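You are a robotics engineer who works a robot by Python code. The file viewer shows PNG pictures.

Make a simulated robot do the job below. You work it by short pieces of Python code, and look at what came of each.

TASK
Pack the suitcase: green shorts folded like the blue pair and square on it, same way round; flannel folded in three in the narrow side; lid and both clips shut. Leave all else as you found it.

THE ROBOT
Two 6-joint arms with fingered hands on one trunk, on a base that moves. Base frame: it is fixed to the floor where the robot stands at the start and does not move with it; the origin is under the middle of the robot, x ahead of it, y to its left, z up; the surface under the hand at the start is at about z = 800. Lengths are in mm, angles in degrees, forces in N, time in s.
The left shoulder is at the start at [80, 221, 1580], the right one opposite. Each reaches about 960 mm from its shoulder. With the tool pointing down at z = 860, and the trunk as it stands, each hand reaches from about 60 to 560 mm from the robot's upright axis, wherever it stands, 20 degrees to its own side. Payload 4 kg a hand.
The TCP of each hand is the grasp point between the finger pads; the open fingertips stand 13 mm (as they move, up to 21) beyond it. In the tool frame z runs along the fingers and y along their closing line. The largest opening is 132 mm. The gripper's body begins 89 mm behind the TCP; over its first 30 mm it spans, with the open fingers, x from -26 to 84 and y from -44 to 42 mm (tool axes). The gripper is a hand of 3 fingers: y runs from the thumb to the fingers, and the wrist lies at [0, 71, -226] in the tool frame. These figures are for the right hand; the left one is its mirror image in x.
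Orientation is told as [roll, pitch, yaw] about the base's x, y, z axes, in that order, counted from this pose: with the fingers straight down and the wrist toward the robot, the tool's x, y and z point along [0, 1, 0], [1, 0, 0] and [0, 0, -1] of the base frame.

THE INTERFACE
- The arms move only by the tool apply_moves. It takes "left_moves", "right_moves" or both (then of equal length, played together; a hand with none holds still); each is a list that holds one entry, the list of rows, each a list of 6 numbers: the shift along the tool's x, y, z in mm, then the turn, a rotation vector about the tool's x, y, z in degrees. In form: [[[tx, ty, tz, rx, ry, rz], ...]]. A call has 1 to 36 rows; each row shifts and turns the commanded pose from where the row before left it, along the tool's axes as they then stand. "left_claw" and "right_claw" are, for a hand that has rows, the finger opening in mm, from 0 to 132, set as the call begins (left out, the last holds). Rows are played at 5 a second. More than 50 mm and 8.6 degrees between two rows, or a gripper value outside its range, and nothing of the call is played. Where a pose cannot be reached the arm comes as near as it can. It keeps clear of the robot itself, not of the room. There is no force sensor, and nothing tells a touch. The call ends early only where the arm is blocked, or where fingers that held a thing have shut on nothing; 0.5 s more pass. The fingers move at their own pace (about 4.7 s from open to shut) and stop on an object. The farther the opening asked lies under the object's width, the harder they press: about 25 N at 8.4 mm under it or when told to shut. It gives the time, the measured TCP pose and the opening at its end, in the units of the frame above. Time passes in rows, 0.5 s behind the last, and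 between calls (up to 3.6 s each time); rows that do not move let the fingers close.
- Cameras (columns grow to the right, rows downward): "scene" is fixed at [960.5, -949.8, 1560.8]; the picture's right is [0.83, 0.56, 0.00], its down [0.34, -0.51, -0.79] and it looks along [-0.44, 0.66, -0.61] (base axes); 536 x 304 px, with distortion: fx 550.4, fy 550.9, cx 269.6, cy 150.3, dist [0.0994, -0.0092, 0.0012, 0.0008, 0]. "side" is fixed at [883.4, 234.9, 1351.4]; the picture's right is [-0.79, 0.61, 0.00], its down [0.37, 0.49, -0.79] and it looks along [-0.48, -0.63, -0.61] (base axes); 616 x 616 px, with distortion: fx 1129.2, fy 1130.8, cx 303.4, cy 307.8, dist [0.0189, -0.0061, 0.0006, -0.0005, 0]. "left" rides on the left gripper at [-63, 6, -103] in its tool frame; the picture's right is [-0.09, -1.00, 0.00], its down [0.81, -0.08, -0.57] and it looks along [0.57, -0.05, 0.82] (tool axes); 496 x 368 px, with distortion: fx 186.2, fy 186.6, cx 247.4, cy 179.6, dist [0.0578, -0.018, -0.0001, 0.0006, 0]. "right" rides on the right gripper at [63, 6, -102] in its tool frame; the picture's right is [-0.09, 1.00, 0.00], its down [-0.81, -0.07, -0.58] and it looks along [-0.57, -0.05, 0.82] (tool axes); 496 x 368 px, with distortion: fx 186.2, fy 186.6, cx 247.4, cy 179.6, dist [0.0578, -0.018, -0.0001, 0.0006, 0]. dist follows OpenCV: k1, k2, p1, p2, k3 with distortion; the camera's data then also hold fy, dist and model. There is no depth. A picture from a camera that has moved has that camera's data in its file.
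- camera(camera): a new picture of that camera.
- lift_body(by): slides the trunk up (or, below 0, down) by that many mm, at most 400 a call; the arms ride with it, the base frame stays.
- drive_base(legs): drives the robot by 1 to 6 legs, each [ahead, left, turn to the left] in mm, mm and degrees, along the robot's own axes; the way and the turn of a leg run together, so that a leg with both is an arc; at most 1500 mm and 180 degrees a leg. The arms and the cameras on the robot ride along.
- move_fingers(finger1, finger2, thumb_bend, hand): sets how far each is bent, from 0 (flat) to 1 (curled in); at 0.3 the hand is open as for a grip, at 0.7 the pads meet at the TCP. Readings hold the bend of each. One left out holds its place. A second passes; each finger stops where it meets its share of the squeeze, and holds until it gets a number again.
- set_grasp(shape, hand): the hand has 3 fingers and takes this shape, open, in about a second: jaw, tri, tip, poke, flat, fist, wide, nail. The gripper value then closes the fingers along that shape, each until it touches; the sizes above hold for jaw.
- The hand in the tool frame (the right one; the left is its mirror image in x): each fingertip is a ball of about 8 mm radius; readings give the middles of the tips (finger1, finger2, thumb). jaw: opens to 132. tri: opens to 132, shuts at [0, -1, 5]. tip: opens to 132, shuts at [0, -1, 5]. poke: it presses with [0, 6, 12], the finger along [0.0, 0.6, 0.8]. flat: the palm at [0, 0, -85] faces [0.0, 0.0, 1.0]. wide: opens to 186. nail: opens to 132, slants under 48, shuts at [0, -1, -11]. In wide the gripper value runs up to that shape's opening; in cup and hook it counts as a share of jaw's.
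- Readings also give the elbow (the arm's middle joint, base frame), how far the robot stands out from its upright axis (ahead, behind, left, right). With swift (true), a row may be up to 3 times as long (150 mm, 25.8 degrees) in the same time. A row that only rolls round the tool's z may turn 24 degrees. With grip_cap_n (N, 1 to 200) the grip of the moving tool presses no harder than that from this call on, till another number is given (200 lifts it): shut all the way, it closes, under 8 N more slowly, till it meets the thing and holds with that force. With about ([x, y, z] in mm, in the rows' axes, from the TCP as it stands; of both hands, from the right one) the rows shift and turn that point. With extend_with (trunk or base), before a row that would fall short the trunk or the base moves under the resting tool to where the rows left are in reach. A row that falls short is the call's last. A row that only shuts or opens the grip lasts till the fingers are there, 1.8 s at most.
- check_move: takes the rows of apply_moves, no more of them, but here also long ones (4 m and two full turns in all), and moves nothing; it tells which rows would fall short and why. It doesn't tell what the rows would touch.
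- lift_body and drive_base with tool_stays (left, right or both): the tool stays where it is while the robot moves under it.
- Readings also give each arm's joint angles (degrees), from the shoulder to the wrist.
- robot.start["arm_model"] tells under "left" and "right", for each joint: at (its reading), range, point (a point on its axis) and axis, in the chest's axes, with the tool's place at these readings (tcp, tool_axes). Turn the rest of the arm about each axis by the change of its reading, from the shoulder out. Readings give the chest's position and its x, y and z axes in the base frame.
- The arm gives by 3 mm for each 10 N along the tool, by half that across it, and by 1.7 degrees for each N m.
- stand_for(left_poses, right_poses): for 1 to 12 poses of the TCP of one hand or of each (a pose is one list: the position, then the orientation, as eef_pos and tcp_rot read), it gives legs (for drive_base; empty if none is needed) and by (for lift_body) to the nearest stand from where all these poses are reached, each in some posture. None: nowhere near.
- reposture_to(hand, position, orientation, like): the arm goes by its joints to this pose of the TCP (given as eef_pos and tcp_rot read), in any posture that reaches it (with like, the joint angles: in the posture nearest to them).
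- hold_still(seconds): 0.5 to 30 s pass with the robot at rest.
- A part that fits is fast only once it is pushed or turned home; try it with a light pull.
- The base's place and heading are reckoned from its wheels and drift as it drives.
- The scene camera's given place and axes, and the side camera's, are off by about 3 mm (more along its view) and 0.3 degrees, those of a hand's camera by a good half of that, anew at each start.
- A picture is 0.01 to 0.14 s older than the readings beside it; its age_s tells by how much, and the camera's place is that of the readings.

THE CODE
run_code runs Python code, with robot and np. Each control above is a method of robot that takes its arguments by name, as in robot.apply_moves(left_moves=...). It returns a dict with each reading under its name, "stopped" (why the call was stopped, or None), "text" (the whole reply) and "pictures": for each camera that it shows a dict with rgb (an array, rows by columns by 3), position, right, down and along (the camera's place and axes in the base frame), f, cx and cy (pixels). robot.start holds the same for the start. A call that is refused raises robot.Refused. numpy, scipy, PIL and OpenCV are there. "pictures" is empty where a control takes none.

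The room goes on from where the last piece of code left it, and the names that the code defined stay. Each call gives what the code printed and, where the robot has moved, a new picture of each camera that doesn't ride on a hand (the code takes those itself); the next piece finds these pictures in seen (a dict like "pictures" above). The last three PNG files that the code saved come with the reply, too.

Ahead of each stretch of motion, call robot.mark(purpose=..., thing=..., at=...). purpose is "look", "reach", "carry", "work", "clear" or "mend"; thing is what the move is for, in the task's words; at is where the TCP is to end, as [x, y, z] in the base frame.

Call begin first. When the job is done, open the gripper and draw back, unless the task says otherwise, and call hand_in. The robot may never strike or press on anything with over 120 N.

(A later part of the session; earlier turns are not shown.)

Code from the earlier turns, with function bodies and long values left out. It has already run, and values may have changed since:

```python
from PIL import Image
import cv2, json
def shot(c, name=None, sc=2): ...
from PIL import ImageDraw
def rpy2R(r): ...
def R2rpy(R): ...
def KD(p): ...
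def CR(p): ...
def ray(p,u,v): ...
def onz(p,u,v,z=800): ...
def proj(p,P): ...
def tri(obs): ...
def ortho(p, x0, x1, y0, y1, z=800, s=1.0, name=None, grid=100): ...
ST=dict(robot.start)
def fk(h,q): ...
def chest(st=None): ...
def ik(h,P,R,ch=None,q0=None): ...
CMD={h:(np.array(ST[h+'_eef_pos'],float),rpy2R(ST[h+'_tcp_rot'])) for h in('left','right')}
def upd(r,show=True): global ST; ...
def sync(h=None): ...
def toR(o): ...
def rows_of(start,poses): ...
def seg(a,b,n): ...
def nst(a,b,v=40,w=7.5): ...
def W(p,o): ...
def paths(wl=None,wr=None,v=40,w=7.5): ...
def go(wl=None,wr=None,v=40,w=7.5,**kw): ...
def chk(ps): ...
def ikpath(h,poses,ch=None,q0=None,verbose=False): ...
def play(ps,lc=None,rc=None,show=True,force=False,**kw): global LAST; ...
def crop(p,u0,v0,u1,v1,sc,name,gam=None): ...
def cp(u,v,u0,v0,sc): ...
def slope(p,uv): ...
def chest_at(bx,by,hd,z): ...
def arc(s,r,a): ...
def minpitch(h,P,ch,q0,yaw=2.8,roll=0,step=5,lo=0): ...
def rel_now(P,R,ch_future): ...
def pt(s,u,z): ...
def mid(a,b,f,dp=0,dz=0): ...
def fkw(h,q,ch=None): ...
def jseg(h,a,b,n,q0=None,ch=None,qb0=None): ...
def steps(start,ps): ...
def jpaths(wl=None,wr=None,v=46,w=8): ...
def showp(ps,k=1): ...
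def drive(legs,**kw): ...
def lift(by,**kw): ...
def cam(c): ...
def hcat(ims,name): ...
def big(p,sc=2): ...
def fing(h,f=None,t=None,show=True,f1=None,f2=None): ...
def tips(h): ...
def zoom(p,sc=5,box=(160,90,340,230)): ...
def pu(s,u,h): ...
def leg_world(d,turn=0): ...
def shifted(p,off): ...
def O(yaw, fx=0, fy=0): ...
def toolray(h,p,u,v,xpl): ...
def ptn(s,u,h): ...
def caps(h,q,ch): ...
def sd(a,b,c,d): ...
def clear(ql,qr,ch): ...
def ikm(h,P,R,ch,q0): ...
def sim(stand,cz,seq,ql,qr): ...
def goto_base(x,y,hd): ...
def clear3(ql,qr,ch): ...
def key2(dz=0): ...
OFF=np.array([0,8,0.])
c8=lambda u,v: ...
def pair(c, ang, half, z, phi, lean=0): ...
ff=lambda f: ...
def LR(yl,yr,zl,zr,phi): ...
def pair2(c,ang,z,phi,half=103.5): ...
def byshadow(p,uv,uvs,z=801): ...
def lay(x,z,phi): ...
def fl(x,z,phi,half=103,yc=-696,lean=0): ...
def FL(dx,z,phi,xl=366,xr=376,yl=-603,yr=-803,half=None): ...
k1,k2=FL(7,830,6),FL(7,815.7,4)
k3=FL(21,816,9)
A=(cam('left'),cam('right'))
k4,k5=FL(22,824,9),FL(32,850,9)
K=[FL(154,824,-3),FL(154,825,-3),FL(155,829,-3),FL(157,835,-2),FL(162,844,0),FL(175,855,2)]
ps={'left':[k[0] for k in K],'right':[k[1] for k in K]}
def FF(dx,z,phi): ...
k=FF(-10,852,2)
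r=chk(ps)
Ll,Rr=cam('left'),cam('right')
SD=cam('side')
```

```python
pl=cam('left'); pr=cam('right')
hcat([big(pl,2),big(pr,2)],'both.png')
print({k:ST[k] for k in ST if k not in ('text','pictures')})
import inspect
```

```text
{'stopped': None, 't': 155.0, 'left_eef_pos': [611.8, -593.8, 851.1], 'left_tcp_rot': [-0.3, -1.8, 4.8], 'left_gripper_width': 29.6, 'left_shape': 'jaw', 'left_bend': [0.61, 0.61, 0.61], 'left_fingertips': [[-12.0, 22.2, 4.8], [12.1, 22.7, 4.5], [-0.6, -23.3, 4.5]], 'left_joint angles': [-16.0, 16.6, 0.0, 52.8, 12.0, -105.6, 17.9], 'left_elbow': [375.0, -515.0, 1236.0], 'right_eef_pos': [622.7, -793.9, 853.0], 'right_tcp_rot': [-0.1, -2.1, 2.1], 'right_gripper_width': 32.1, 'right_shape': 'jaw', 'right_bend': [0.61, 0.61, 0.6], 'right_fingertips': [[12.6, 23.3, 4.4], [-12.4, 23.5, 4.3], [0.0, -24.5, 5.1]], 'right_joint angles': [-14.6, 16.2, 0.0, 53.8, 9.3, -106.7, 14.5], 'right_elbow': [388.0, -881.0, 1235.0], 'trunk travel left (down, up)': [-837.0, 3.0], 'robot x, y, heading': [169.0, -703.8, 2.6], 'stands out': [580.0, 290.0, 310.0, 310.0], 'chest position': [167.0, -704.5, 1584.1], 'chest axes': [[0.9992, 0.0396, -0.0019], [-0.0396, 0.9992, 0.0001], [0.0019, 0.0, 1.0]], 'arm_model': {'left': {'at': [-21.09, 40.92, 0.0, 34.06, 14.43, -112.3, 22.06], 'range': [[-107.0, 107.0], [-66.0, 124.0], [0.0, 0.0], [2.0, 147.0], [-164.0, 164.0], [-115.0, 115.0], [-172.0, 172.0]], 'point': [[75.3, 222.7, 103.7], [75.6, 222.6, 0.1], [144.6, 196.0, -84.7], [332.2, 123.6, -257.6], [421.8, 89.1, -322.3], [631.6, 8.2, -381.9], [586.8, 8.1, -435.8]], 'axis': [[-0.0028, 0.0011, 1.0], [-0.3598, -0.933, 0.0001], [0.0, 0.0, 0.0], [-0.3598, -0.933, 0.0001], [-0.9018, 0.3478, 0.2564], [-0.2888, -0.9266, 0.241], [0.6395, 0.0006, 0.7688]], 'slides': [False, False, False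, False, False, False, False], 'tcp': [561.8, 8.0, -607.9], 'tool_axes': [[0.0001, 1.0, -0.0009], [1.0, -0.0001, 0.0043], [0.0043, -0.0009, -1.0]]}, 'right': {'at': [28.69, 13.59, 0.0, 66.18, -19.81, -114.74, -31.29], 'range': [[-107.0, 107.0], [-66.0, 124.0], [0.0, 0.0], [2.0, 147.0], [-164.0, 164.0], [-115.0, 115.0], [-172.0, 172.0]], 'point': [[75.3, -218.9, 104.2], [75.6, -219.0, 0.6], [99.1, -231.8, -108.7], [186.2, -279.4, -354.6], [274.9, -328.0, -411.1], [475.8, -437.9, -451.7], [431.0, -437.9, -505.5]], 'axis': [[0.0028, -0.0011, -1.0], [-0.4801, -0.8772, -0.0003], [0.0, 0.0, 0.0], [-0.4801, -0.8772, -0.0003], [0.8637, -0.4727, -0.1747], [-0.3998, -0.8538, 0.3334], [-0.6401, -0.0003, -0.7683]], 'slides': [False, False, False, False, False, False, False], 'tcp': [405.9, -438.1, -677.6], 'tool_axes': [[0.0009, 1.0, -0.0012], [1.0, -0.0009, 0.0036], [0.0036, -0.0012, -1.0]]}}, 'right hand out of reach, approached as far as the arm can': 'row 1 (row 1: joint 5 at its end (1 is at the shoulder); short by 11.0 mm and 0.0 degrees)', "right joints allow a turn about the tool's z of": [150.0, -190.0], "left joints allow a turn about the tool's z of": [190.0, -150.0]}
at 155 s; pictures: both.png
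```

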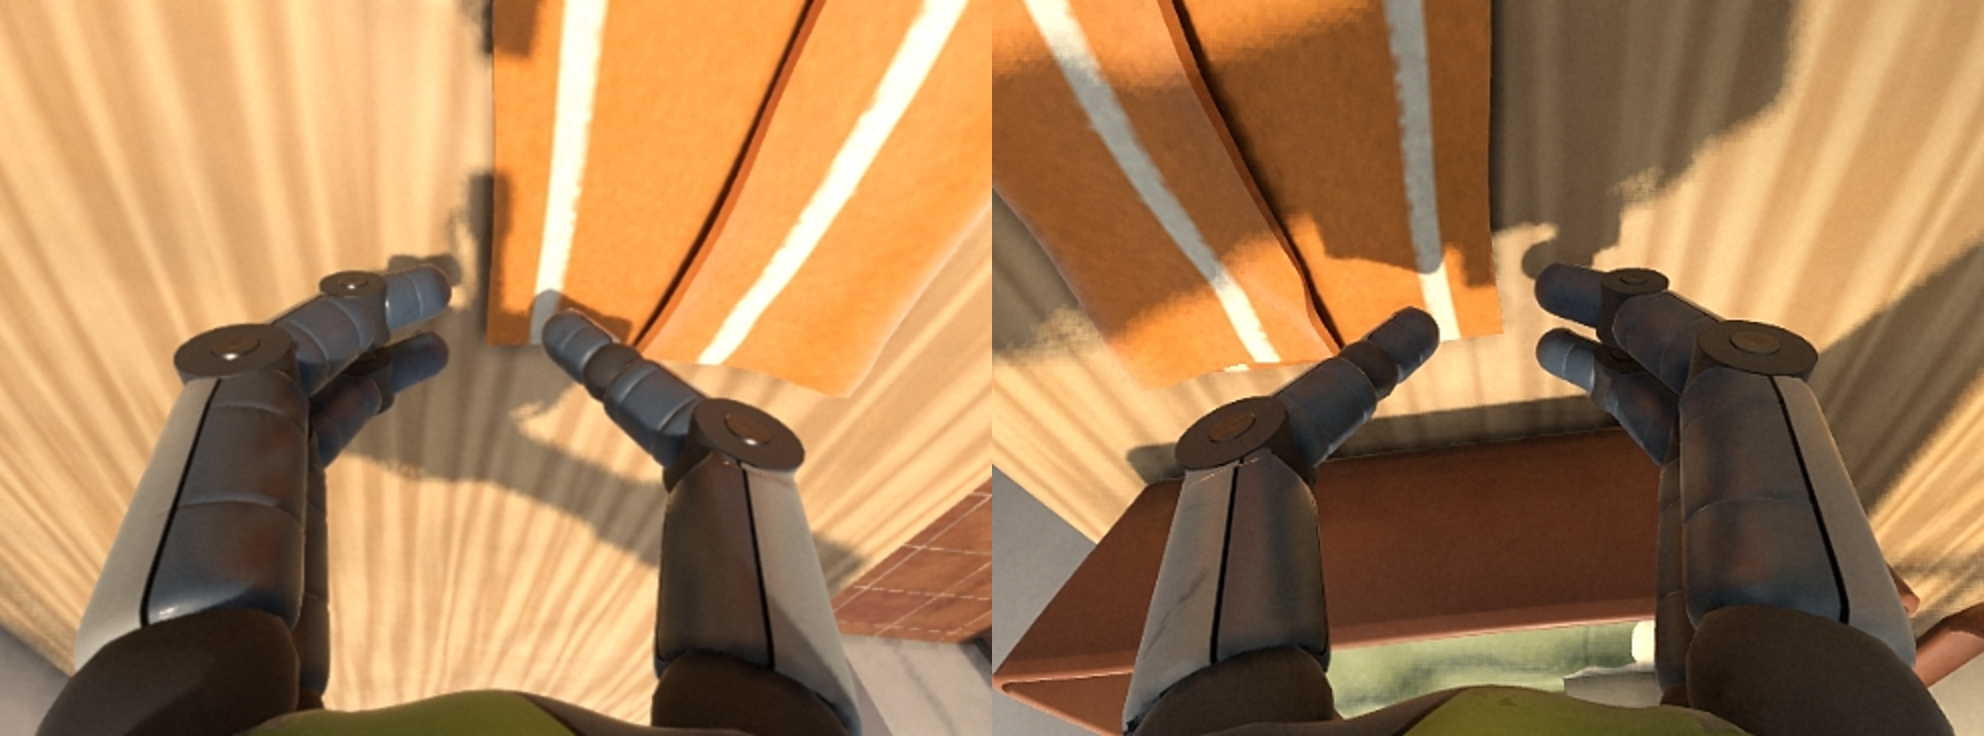

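```python
a=ortho(pl,420,680,-860,-530,z=806,s=2.6,grid=20); b=ortho(pr,420,680,-860,-530,z=806,s=2.6,grid=20)
hcat([a,b],'o.png')
for h in ('left','right'): print(h,CMD[h][0].round(1),np.round(R2rpy(CMD[h][1]),1), np.round(tips(h),1))
```

```text
left t 155.0 bend [0.61, 0.61, 0.61] w 29.6 tool [[-12.0, 22.2, 4.8], [12.1, 22.7, 4.5], [-0.6, -23.3, 4.5]] world [[635.1, -603.9, 847.1], [633.5, -579.9, 847.3], [588.8, -596.4, 845.9]] dcmd [-0.2  2.2 -0.9]
left [ 612. -596.  852.] [ 0. -2.  5.] [[ 635.1 -603.9  847.1]
 [ 633.5 -579.9  847.3]
 [ 588.8 -596.4  845.9]]
right t 155.0 bend [0.61, 0.61, 0.6] w 32.1 tool [[12.6, 23.3, 4.4], [-12.4, 23.5, 4.3], [0.0, -24.5, 5.1]] world [[645.7, -780.5, 849.4], [646.8, -805.4, 849.6], [598.4, -794.8, 847.0]] dcmd [-0.3  2.1  1. ]
right [ 623. -796.  852.] [ 0. -2.  2.] [[ 645.7 -780.5  849.4]
 [ 646.8 -805.4  849.6]
 [ 598.4 -794.8  847. ]]
at 155 s; pictures: o.png
```

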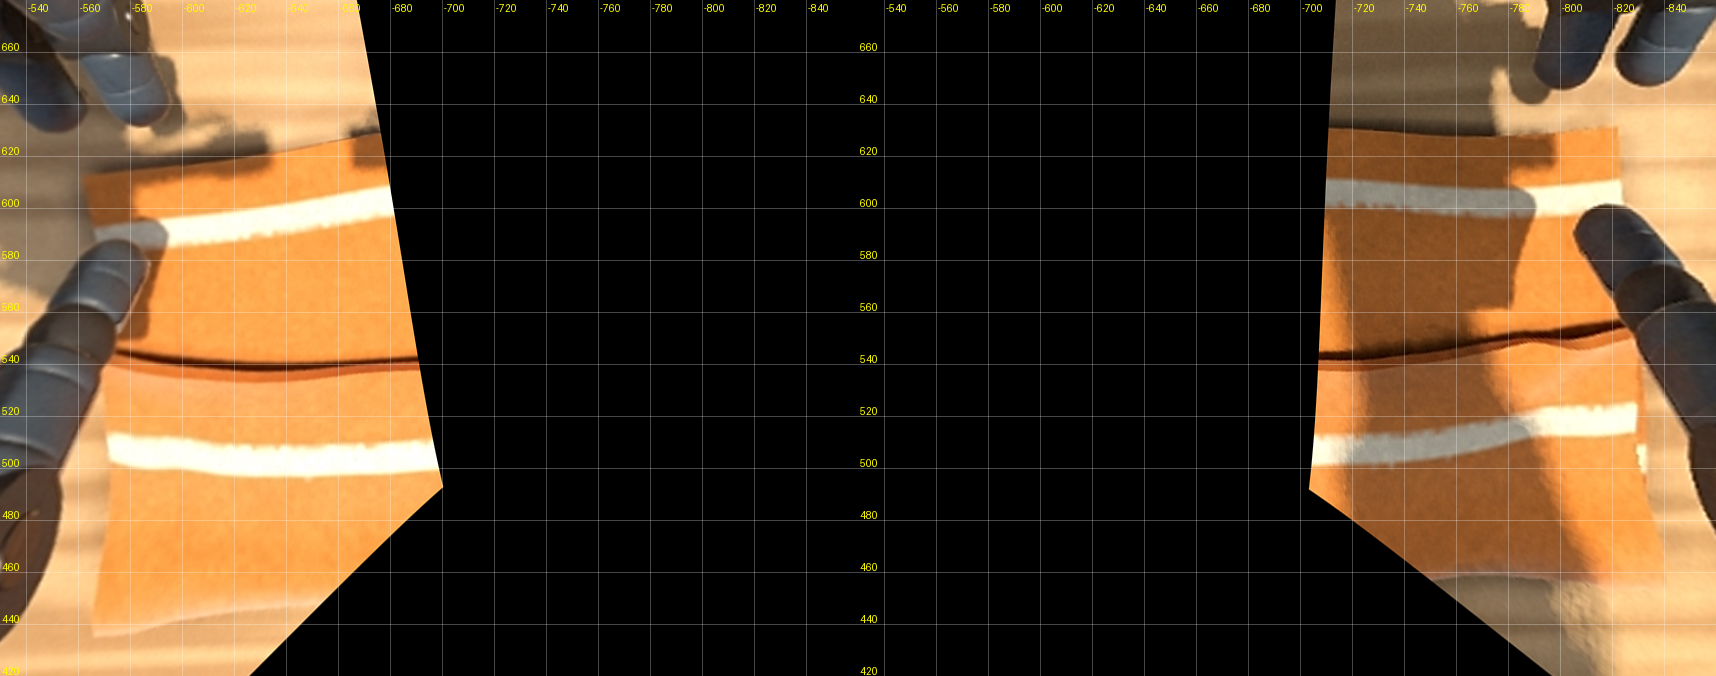

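```python
robot.mark(purpose='reach',thing='flannel',at=[616,-696,816])
A=FF(-11,826,-1); B=FF(-11,816,-3)
ps=paths([A[0],B[0]],[A[1],B[1]],v=[16,6])
play(ps)
for h in ('left','right'): tips(h)
pl=cam('left'); pr=cam('right')
hcat([big(pl,2),big(pr,2)],'both.png')
```

```text
NOT PLAYED left [0. 0. 0. 1.]
Traceback (most recent call last):
  File "code69", line 5, in <module>
    play(ps)
    ~~~~^^^^
  File "code5", line 9, in play
    if es.max()>1.0: print('NOT PLAYED',h,es.round(1)); raise RuntimeError('reach')
                                                        ^^^^^^^^^^^^^^^^^^^^^^^^^^^
RuntimeError: reach
at 155 s; pictures: none, as the robot has not moved
```

```python
for ph in (-3,-2,-1,0):
    B=FF(-11,816,ph)
    for h,b in zip(('left','right'),B):
        q,e=ik(h,b[0],b[1],None,ST[h+'_joint angles']); print(ph,h,np.round(q,1),round(e,2))
A=FF(-11,826,0); B=FF(-11,816,-1)
ps=paths([A[0],B[0]],[A[1],B[1]],v=[16,6]); chk(ps)
```

```text
-3 left [-15.7  35.    0.   12.1  12.4 -88.6  13.4] 1.04
-3 right [-13.5  34.9   0.   12.1   9.4 -89.2  10. ] 0.46
-2 left [-15.8  30.6   0.   21.1  12.3 -92.1  14.5] 0.0
-2 right [-13.6  29.8   0.   22.5   9.3 -93.4  10.9] 0.0
-1 left [-16.   27.9   0.   26.4  12.1 -93.7  15.2] 0.0
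-1 right [-13.7  27.3   0.   27.4   9.2 -94.8  11.4] 0.0
0 left [-16.1  25.9   0.   30.3  12.  -94.5  15.6] 0.0
0 right [-13.8  25.4   0.   31.1   9.1 -95.6  11.7] 0.0
every row is in reach
left fingertips at the last pose, as now bent (base frame): [[634.0, -604.0, 810.0], [633.0, -580.0, 810.0], [587.0, -596.0, 812.0]]
right fingertips at the last pose, as now bent (base frame): [[645.0, -781.0, 811.0], [645.0, -805.0, 811.0], [597.0, -795.0, 813.0]]
at 155 s; pictures: scene, side
```

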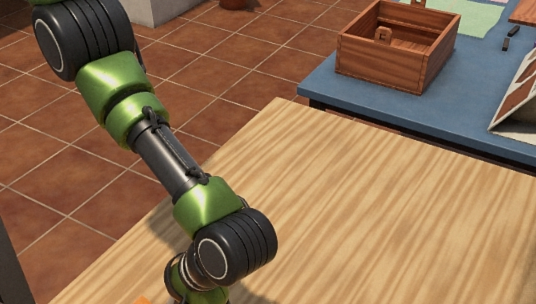

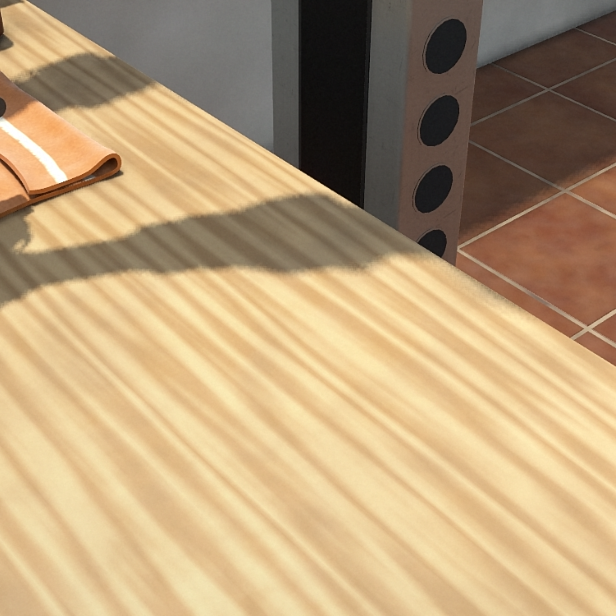

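```python
robot.mark(purpose='reach',thing='flannel',at=[616,-696,816])
A=FF(-11,826,0); B=FF(-11,815.5,-1)
ps=paths([A[0],B[0]],[A[1],B[1]],v=[16,6])
play(ps)
for h in ('left','right'): tips(h)
pl=cam('left'); pr=cam('right')
hcat([big(pl,2),big(pr,2)],'both.png')
```

```text
TEXT ["left joints allow a turn about the tool's z of: [190.0, -150.0]", "right joints allow a turn about the tool's z of: [160.0, -190.0]"]
t 156.3 stopped None base [169.0, -703.8, 2.6] chest [167.6, -704.5, 1584.2]
  left [611.8, -593.9, 815.6] [-0.2, 1.3, 4.8] w 30.0 q [-15.6, 26.6, 0.0, 28.9, 12.0, -95.1, 14.8] dcmd [0.8 2.1 0.1]
  right [622.7, -794.0, 815.8] [0.1, 1.0, 2.1] w 31.9 q [-14.2, 26.0, 0.0, 30.0, 9.4, -95.9, 11.8] dcmd [0.7 2.  0.3]
left t 156.3 bend [0.61, 0.61, 0.61] w 30.0 tool [[-12.0, 22.2, 4.8], [12.1, 22.7, 4.5], [-0.6, -23.3, 4.5]] world [[634.8, -604.0, 810.3], [633.3, -580.0, 810.5], [588.5, -596.5, 811.6]] dcmd [0.8 2.1 0.1]
right t 156.3 bend [0.61, 0.61, 0.6] w 31.9 tool [[12.6, 23.3, 4.4], [-12.4, 23.5, 4.3], [-0.5, -23.5, 3.9]] world [[645.4, -780.5, 811.0], [646.6, -805.5, 811.1], [599.2, -795.4, 812.3]] dcmd [0.7 2.  0.3]
at 156 s; pictures: scene, side, both.png
```

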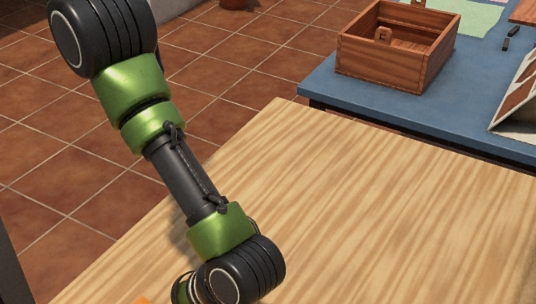

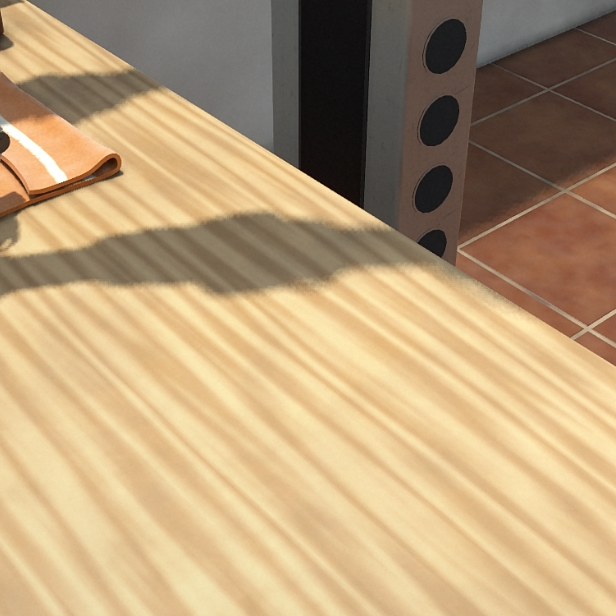

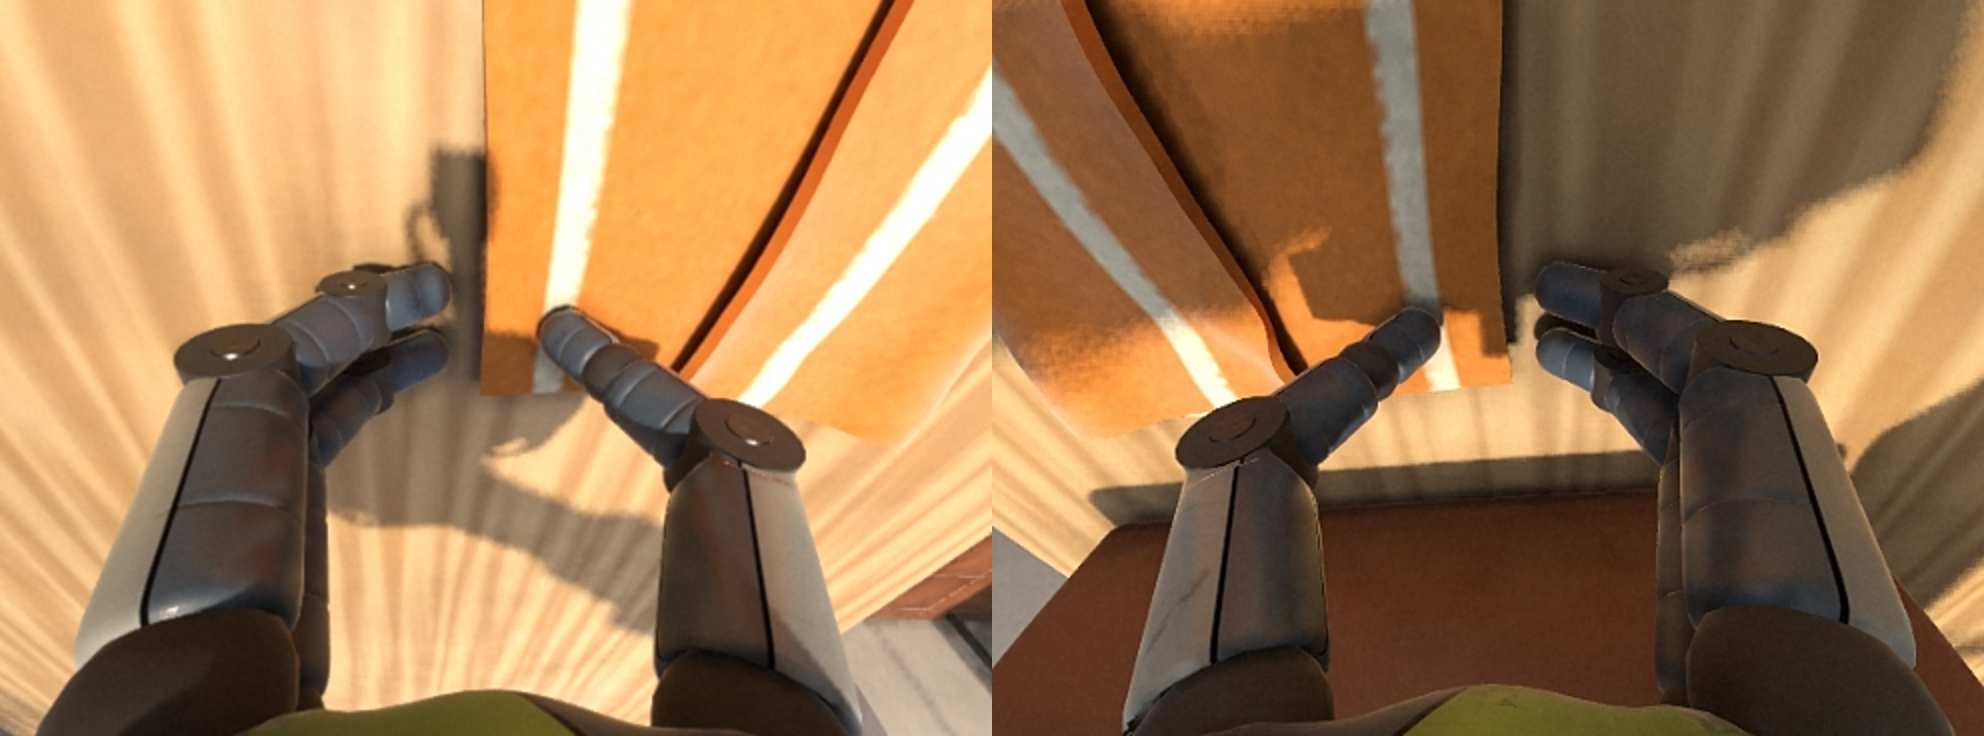

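```python
B=FF(-24,815.5,-1)
ps={'left':seg(CMD['left'],B[0],5)+[B[0]]*2,'right':seg(CMD['right'],B[1],5)+[B[1]]*2}
play(ps,lc=0,rc=0)
for h in ('left','right'): tips(h)
pl=cam('left'); pr=cam('right')
hcat([big(pl,2),big(pr,2)],'both.png')
```

```text
TEXT ["left joints allow a turn about the tool's z of: [190.0, -150.0]", "right joints allow a turn about the tool's z of: [150.0, -190.0]"]
t 158.3 stopped None base [169.1, -703.8, 2.6] chest [167.1, -704.4, 1584.1]
  left [599.8, -594.4, 816.3] [-0.3, 1.0, 4.8] w 0.0 q [-16.0, 22.2, 0.0, 36.6, 12.3, -98.0, 15.8] dcmd [1.8 1.6 0.8]
  right [610.6, -793.6, 817.5] [0.1, 0.9, 2.1] w 0.0 q [-14.6, 21.9, 0.0, 37.4, 9.8, -99.0, 12.8] dcmd [1.6 2.4 2. ]
left t 158.3 bend [0.71, 0.71, 0.69] w 0.0 tool [[-12.7, 4.9, 6.3], [12.1, 4.6, 4.5], [0.3, -9.0, 3.6]] world [[605.6, -606.7, 810.0], [603.3, -582.0, 811.7], [590.7, -594.9, 812.9]] dcmd [1.8 1.6 0.8]
right t 158.3 bend [0.71, 0.71, 0.7] w 0.0 tool [[12.0, 6.6, 5.8], [-12.1, 4.1, 7.4], [-0.3, -10.0, 5.6]] world [[616.7, -781.4, 811.6], [615.0, -805.5, 810.0], [600.5, -794.3, 812.1]] dcmd [1.6 2.4 2. ]
at 158 s; pictures: scene, side, both.png
```

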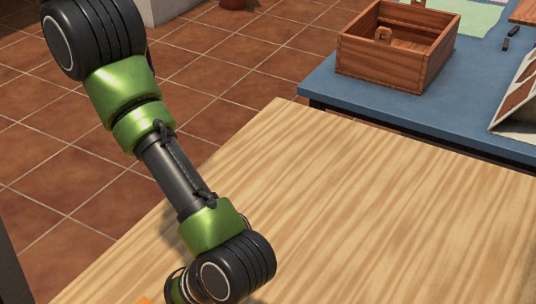

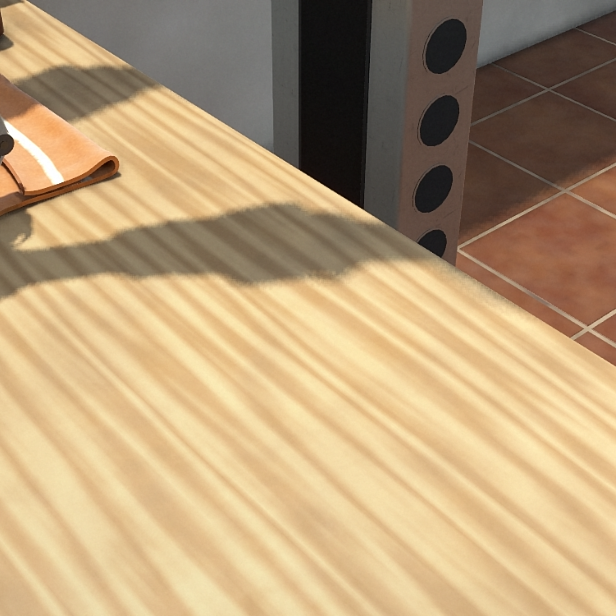

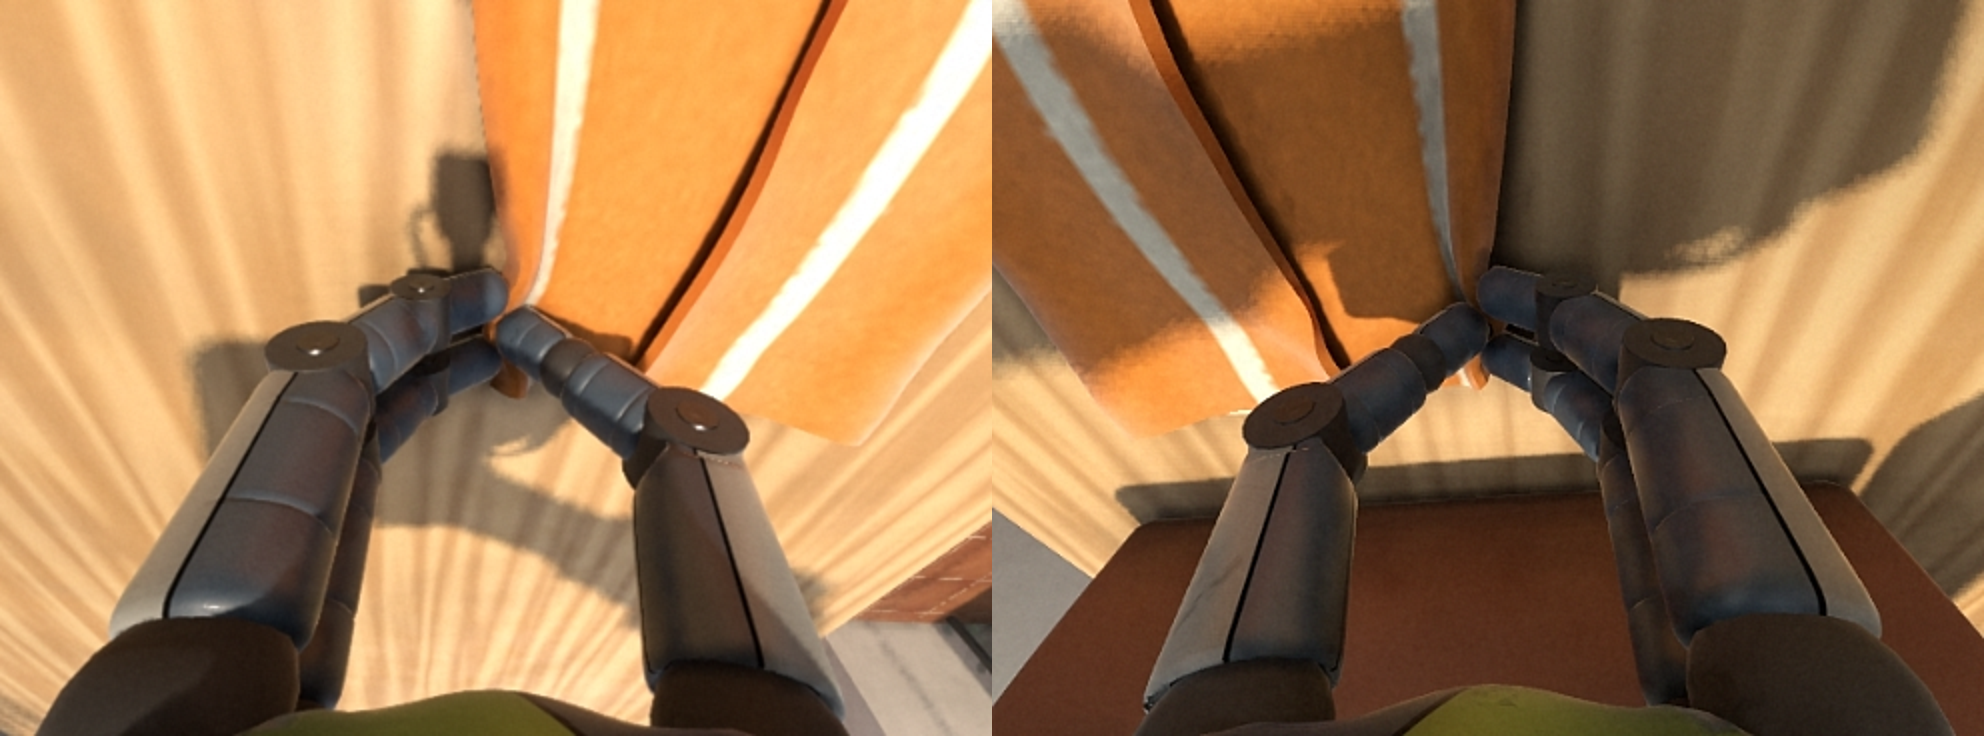

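```python
def FG(dx,z,phi):
    dy=(dx+24)*0.06
    return W([622+dx,-596+dy,z],[0,-phi,4.5]),W([633+dx,-796+dy,z],[0,-phi,2.2])
wp=[FG(-27,828,1),FG(-38,848,5),FG(-58,866,9),FG(-82,873,13),FG(-104,865,17),FG(-120,848,20)]
robot.mark(purpose='work',thing='flannel',at=[508,-702,848])
ps=paths([w[0] for w in wp],[w[1] for w in wp],v=[8,12,14,14,14,12])
play(ps)
for h in ('left','right'): tips(h)
pl=cam('left'); pr=cam('right')
hcat([big(pl,2),big(pr,2)],'both.png')
```

```text
TEXT ["left joints allow a turn about the tool's z of: [210.0, -120.0]", "right joints allow a turn about the tool's z of: [130.0, -200.0]"]
t 161.6 stopped None base [169.0, -703.8, 2.6] chest [165.2, -704.5, 1584.1]
  left [502.7, -599.9, 847.7] [-0.1, -19.8, 4.7] w 0.0 q [-27.3, -11.4, 0.0, 86.5, 9.9, -92.7, 28.6] dcmd [ 0.7  1.9 -0.3]
  right [513.6, -799.6, 849.4] [0.1, -19.8, 2.0] w 0.0 q [-23.6, -12.3, 0.0, 87.6, 8.1, -93.7, 23.1] dcmd [0.6 2.2 1.4]
left t 161.6 bend [0.71, 0.71, 0.69] w 0.0 tool [[-12.7, 4.9, 6.3], [12.1, 4.6, 4.5], [0.1, -8.2, 3.3]] world [[510.5, -612.0, 843.5], [507.5, -587.4, 845.0], [496.1, -600.3, 841.8]] dcmd [ 0.7  1.9 -0.3]
right t 161.6 bend [0.71, 0.71, 0.71] w 0.0 tool [[11.6, 4.7, 4.1], [-12.8, 2.9, 6.4], [0.5, -6.7, 4.3]] world [[519.0, -787.8, 847.2], [518.9, -812.2, 844.3], [508.7, -799.3, 843.1]] dcmd [0.6 2.2 1.4]
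at 162 s; pictures: scene, side, both.png
```

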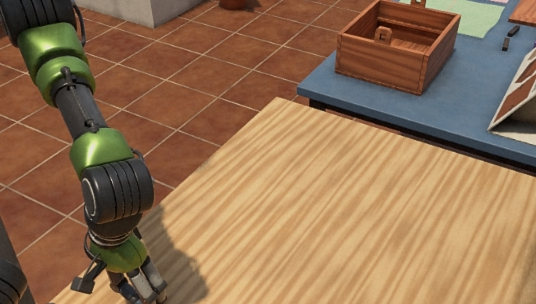

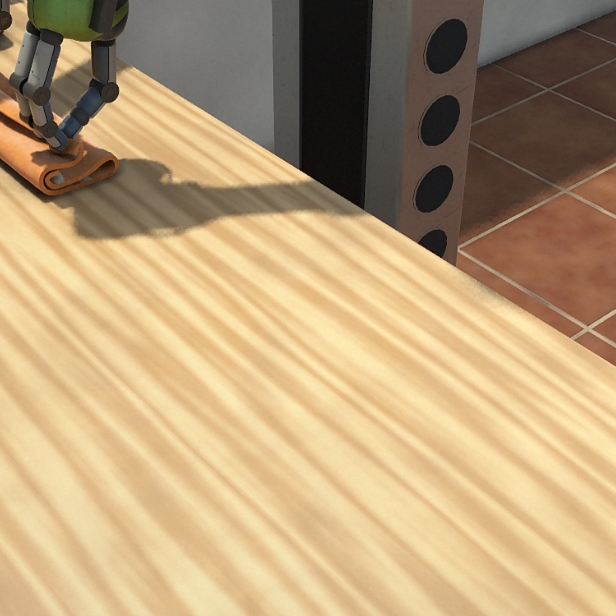

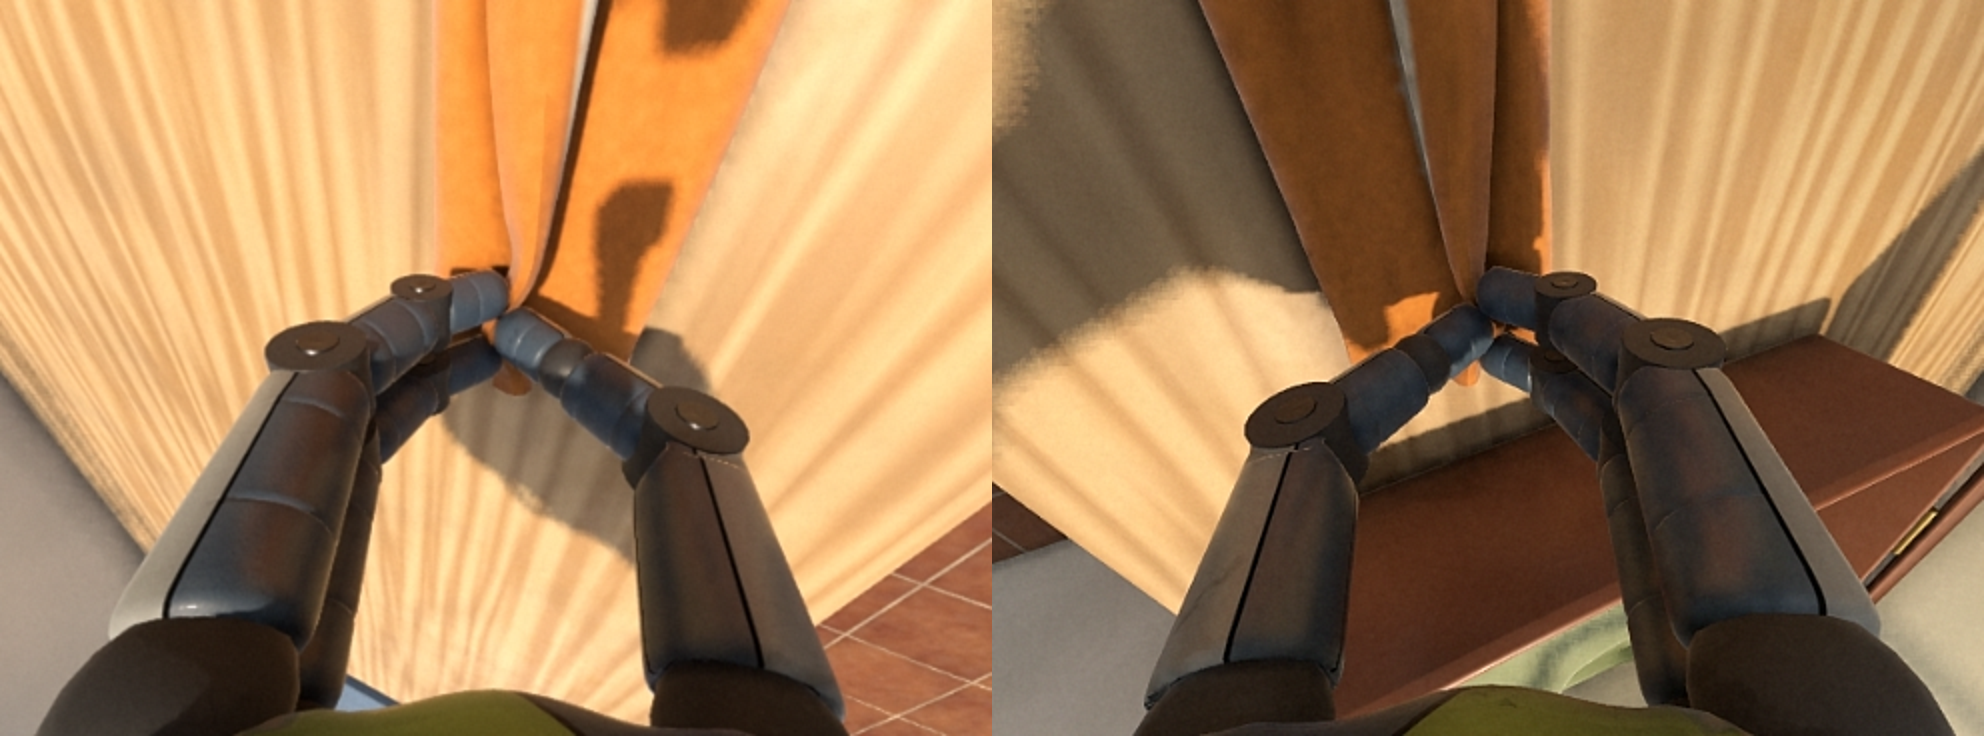

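```python
sd=cam('side')
a=crop(sd,0,110,140,220,7,'sd.png')
ss=shifted(sd,OFF) if 'OFF' in globals() else None
print(OFF)
```

```text
[0. 8. 0.]
at 162 s; pictures: sd.png
```

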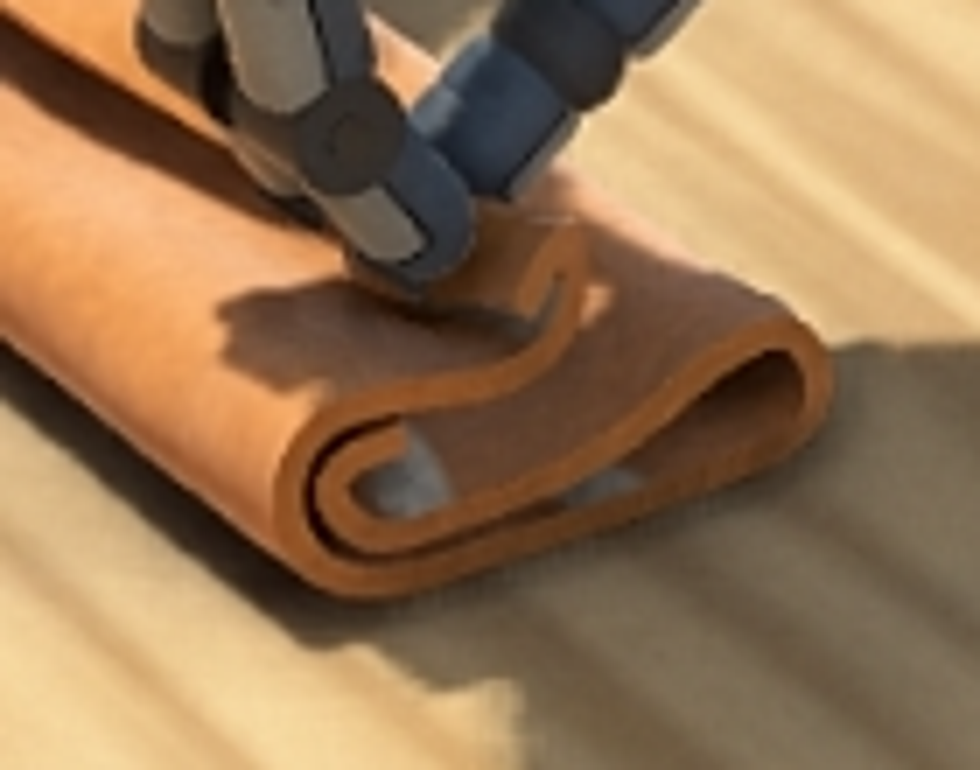

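```python
def section(p,y,x0=430,x1=630,z0=790,z1=870,s=6,name='sec.png',off=(-3,12,0)):
    q=shifted(p,np.array(off))
    xs=x1-np.arange(int((x1-x0)*s))/s; zs=z1-np.arange(int((z1-z0)*s))/s
    Z,X=np.meshgrid(zs,xs,indexing='ij'); Y=y+(X-500)*0.05
    uv=proj(q,np.stack([X,Y,Z],-1)).astype(np.float32)
    im=Image.fromarray(cv2.remap(p['rgb'],uv[...,0],uv[...,1],cv2.INTER_CUBIC)); d=ImageDraw.Draw(im,'RGBA')
    for x in range(x0,x1,10):
        d.line([((x1-x)*s,0),((x1-x)*s,im.height)],fill=(255,255,255,60)); d.text(((x1-x)*s+2,2),str(x),fill=(255,255,0,255))
    for z in range(z0,z1,10):
        d.line([(0,(z1-z)*s),(im.width,(z1-z)*s)],fill=(255,255,255,60)); d.text((2,(z1-z)*s-11),str(z),fill=(255,255,0,255))
    im.save(name); return im
section(sd,-571,430,600)
```

```text
at 162 s; pictures: sec.png
```

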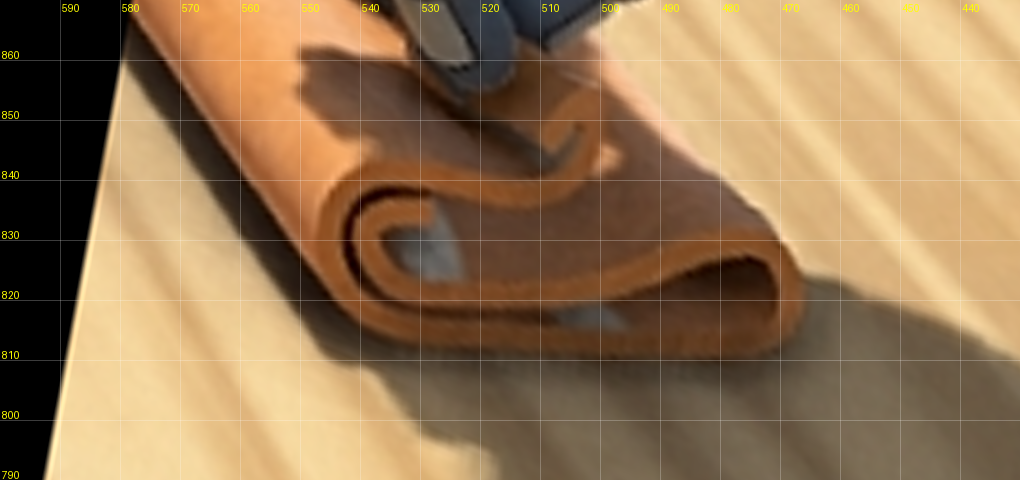

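```python
q=shifted(sd,np.array([-3,12,0.]))
T=tips('left')
print(proj(q,np.array(T))*7-np.array([0,110*7]))
a=ortho(pl,420,580,-720,-540,z=815,s=4,grid=10); b=ortho(pr,420,580,-860,-680,z=815,s=4,grid=10)
hcat([a,b],'o.png')
print(pl['position'],pr['position'])
```

```text
left t 161.6 bend [0.71, 0.71, 0.69] w 0.0 tool [[-12.7, 4.9, 6.3], [12.1, 4.6, 4.5], [0.1, -8.2, 3.3]] world [[510.5, -612.0, 843.5], [507.5, -587.4, 845.0], [496.1, -600.3, 841.8]] dcmd [ 0.7  1.9 -0.3]
[[359.28109603 199.05049069]
 [468.64529596 257.2747744 ]
 [502.79149233 212.36167282]]
[ 478.7 -665.   947. ] [ 483.1 -738.5  948.5]
at 162 s; pictures: o.png
```

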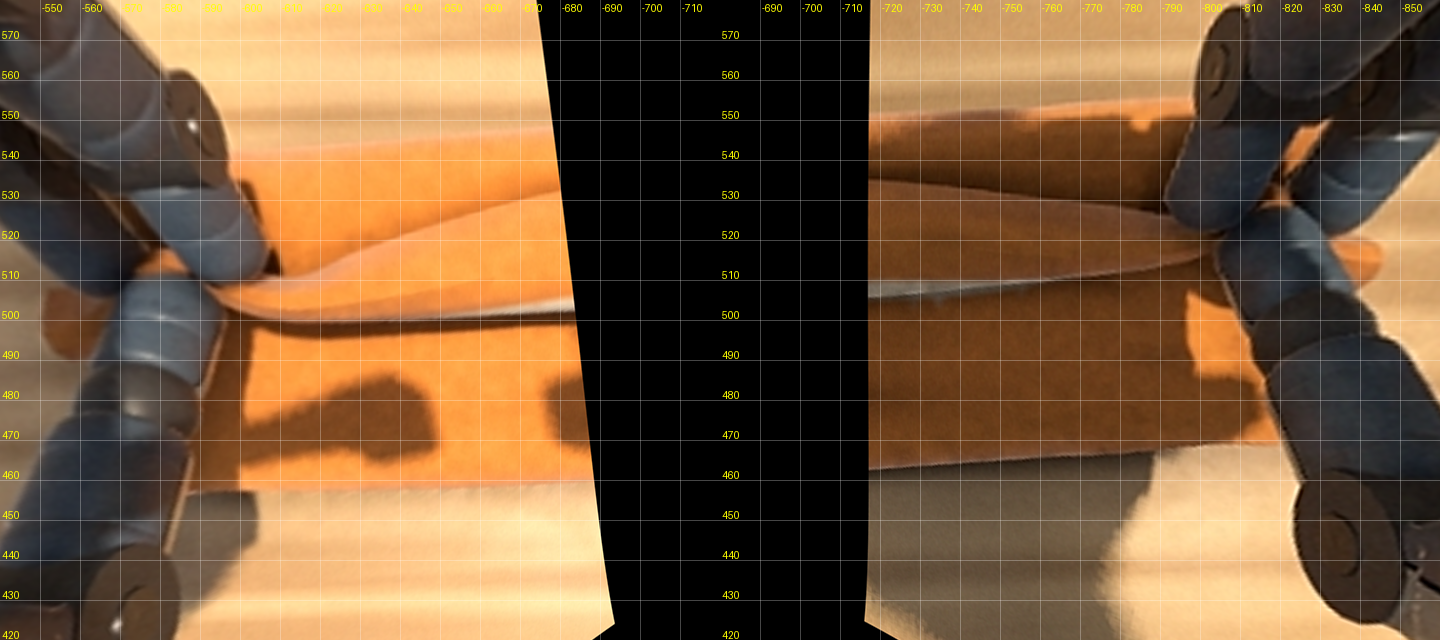

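```python
wp=[FG(-123,838,21),FG(-125,830.5,22),FG(-140,830.5,22)]
robot.mark(purpose='work',thing='flannel',at=[488,-703,831])
ps=paths([w[0] for w in wp],[w[1] for w in wp],v=[10,8,5])
play(ps)
for h in ('left','right'): tips(h)
sd=cam('side'); s1=section(sd,-583,420,590,off=(-3,12,0))
pl=cam('left'); pr=cam('right')
a=ortho(pl,420,580,-720,-540,z=815,s=4,grid=10); b=ortho(pr,420,580,-860,-680,z=815,s=4,grid=10)
hcat([a,b],'o.png')
```

```text
TEXT ["left joints allow a turn about the tool's z of: [220.0, -120.0]", "right joints allow a turn about the tool's z of: [300.0, -340.0]"]
t 163.5 stopped None base [169.0, -703.8, 2.6] chest [165.0, -704.5, 1584.0]
  left [482.3, -601.0, 830.5] [-0.2, -22.0, 4.9] w 0.0 q [-30.3, -14.1, 0.0, 85.6, 9.8, -86.7, 30.9] dcmd [0.3 2.  0. ]
  right [492.9, -800.7, 831.8] [-0.1, -22.0, 2.5] w 0.0 q [-26.5, -15.0, 0.0, 86.6, 7.8, -87.8, 24.9] dcmd [-0.1  2.3  1.3]
left t 163.5 bend [0.71, 0.71, 0.69] w 0.0 tool [[-12.7, 4.9, 6.3], [12.1, 4.6, 4.5], [0.1, -8.2, 3.3]] world [[490.2, -613.1, 826.5], [487.2, -588.5, 828.0], [475.9, -601.5, 824.4]] dcmd [0.3 2.  0. ]
right t 163.5 bend [0.71, 0.71, 0.71] w 0.0 tool [[11.6, 4.7, 4.1], [-12.8, 2.9, 6.4], [0.5, -6.7, 4.3]] world [[498.3, -788.9, 829.7], [498.5, -813.3, 827.0], [488.3, -800.4, 825.3]] dcmd [-0.1  2.3  1.3]
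at 163 s; pictures: scene, side, sec.png, o.png
```

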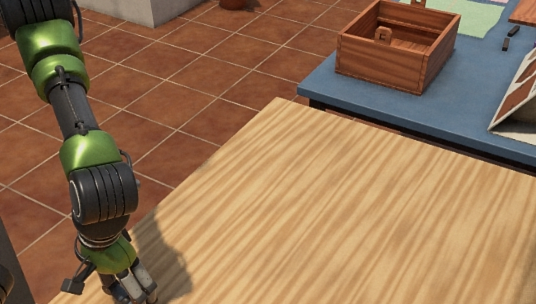

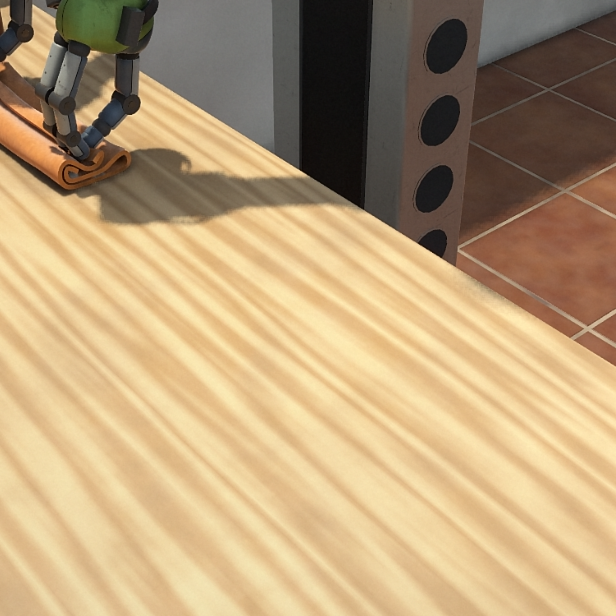

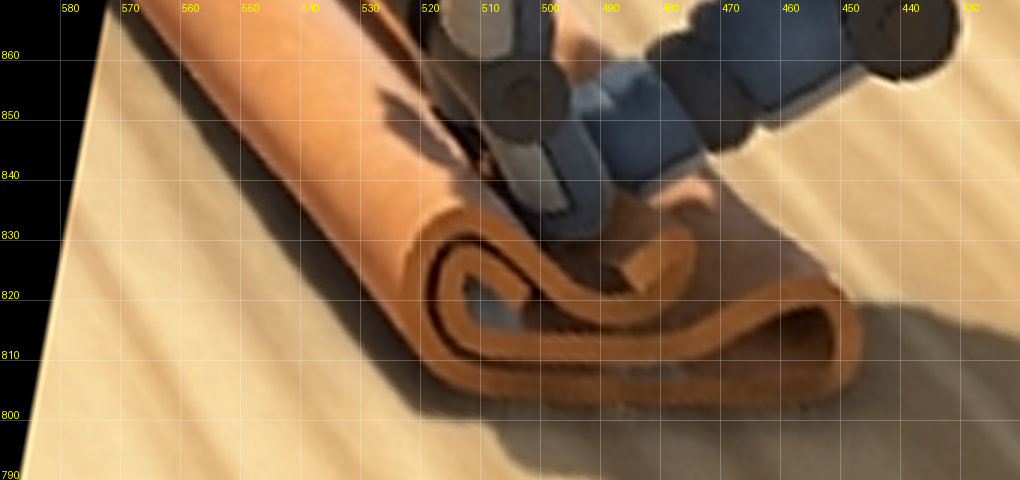

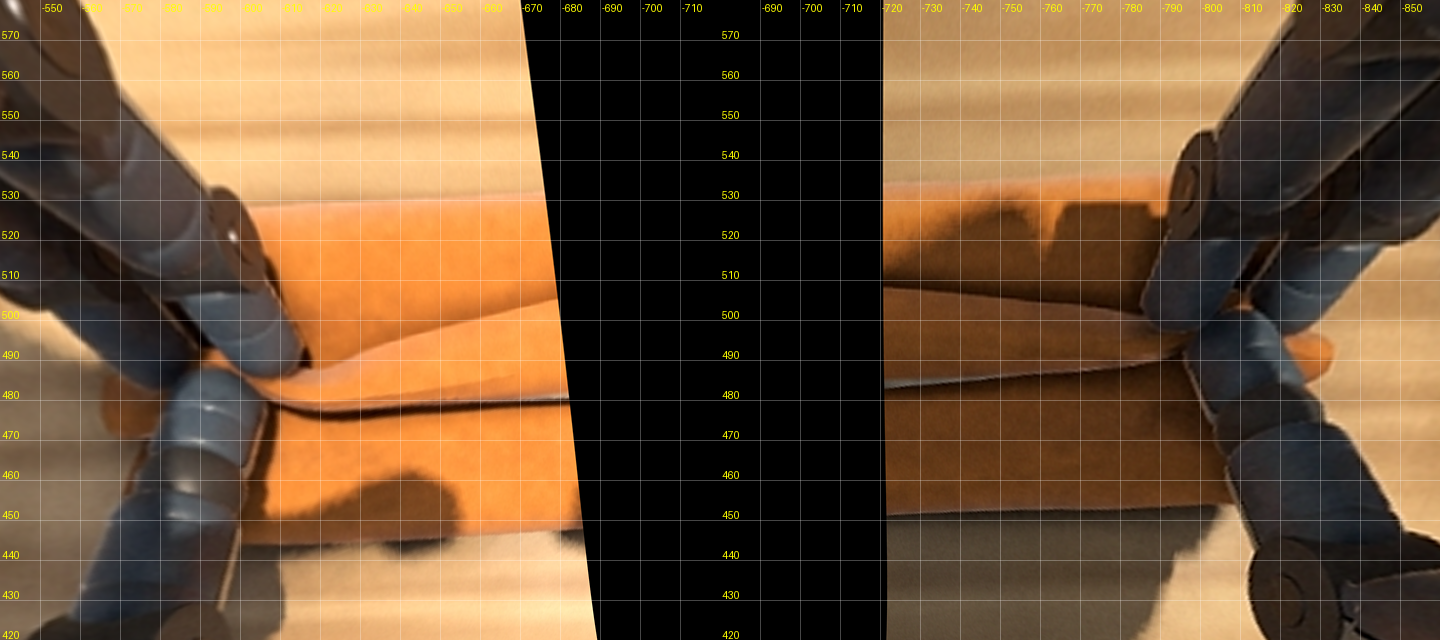

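```python
def FH(dx,z,phi):
    dy=(dx+24)*0.06
    return W([622+dx,-596+dy,z],[0,-phi,4.5]),W([632+dx,-796+dy,z],[0,-phi,2.2])
wp=[FH(-132,846,20),FH(-112,864,17),FH(-86,872,13),FH(-58,862,8),FH(-36,842,4),FH(-22,824,1)]
robot.mark(purpose='mend',thing='flannel',at=[605,-696,824])
ps=paths([w[0] for w in wp],[w[1] for w in wp],v=[12,14,15,15,15,12])
play(ps)
sd=cam('side'); s1=section(sd,-583,420,590,off=(-3,12,0))
pl=cam('left'); pr=cam('right')
a=ortho(pl,420,640,-720,-540,z=810,s=4,grid=10); b=ortho(pr,420,640,-860,-680,z=810,s=4,grid=10)
hcat([a,b],'o.png')
```

```text
TEXT ["left joints allow a turn about the tool's z of: [190.0, -150.0]", "right joints allow a turn about the tool's z of: [150.0, -190.0]"]
t 167.2 stopped None base [169.0, -703.8, 2.6] chest [167.6, -704.4, 1584.0]
  left [600.7, -594.2, 824.2] [0.1, -0.9, 4.5] w 0.0 q [-16.5, 18.6, 0.0, 44.4, 11.7, -100.3, 16.9] dcmd [0.7 1.7 0.2]
  right [610.8, -793.5, 825.0] [-0.1, -1.2, 2.1] w 0.0 q [-15.0, 18.0, 0.0, 45.7, 9.5, -101.2, 13.8] dcmd [0.8 2.4 1. ]
at 167 s; pictures: scene, side, sec.png, o.png
```

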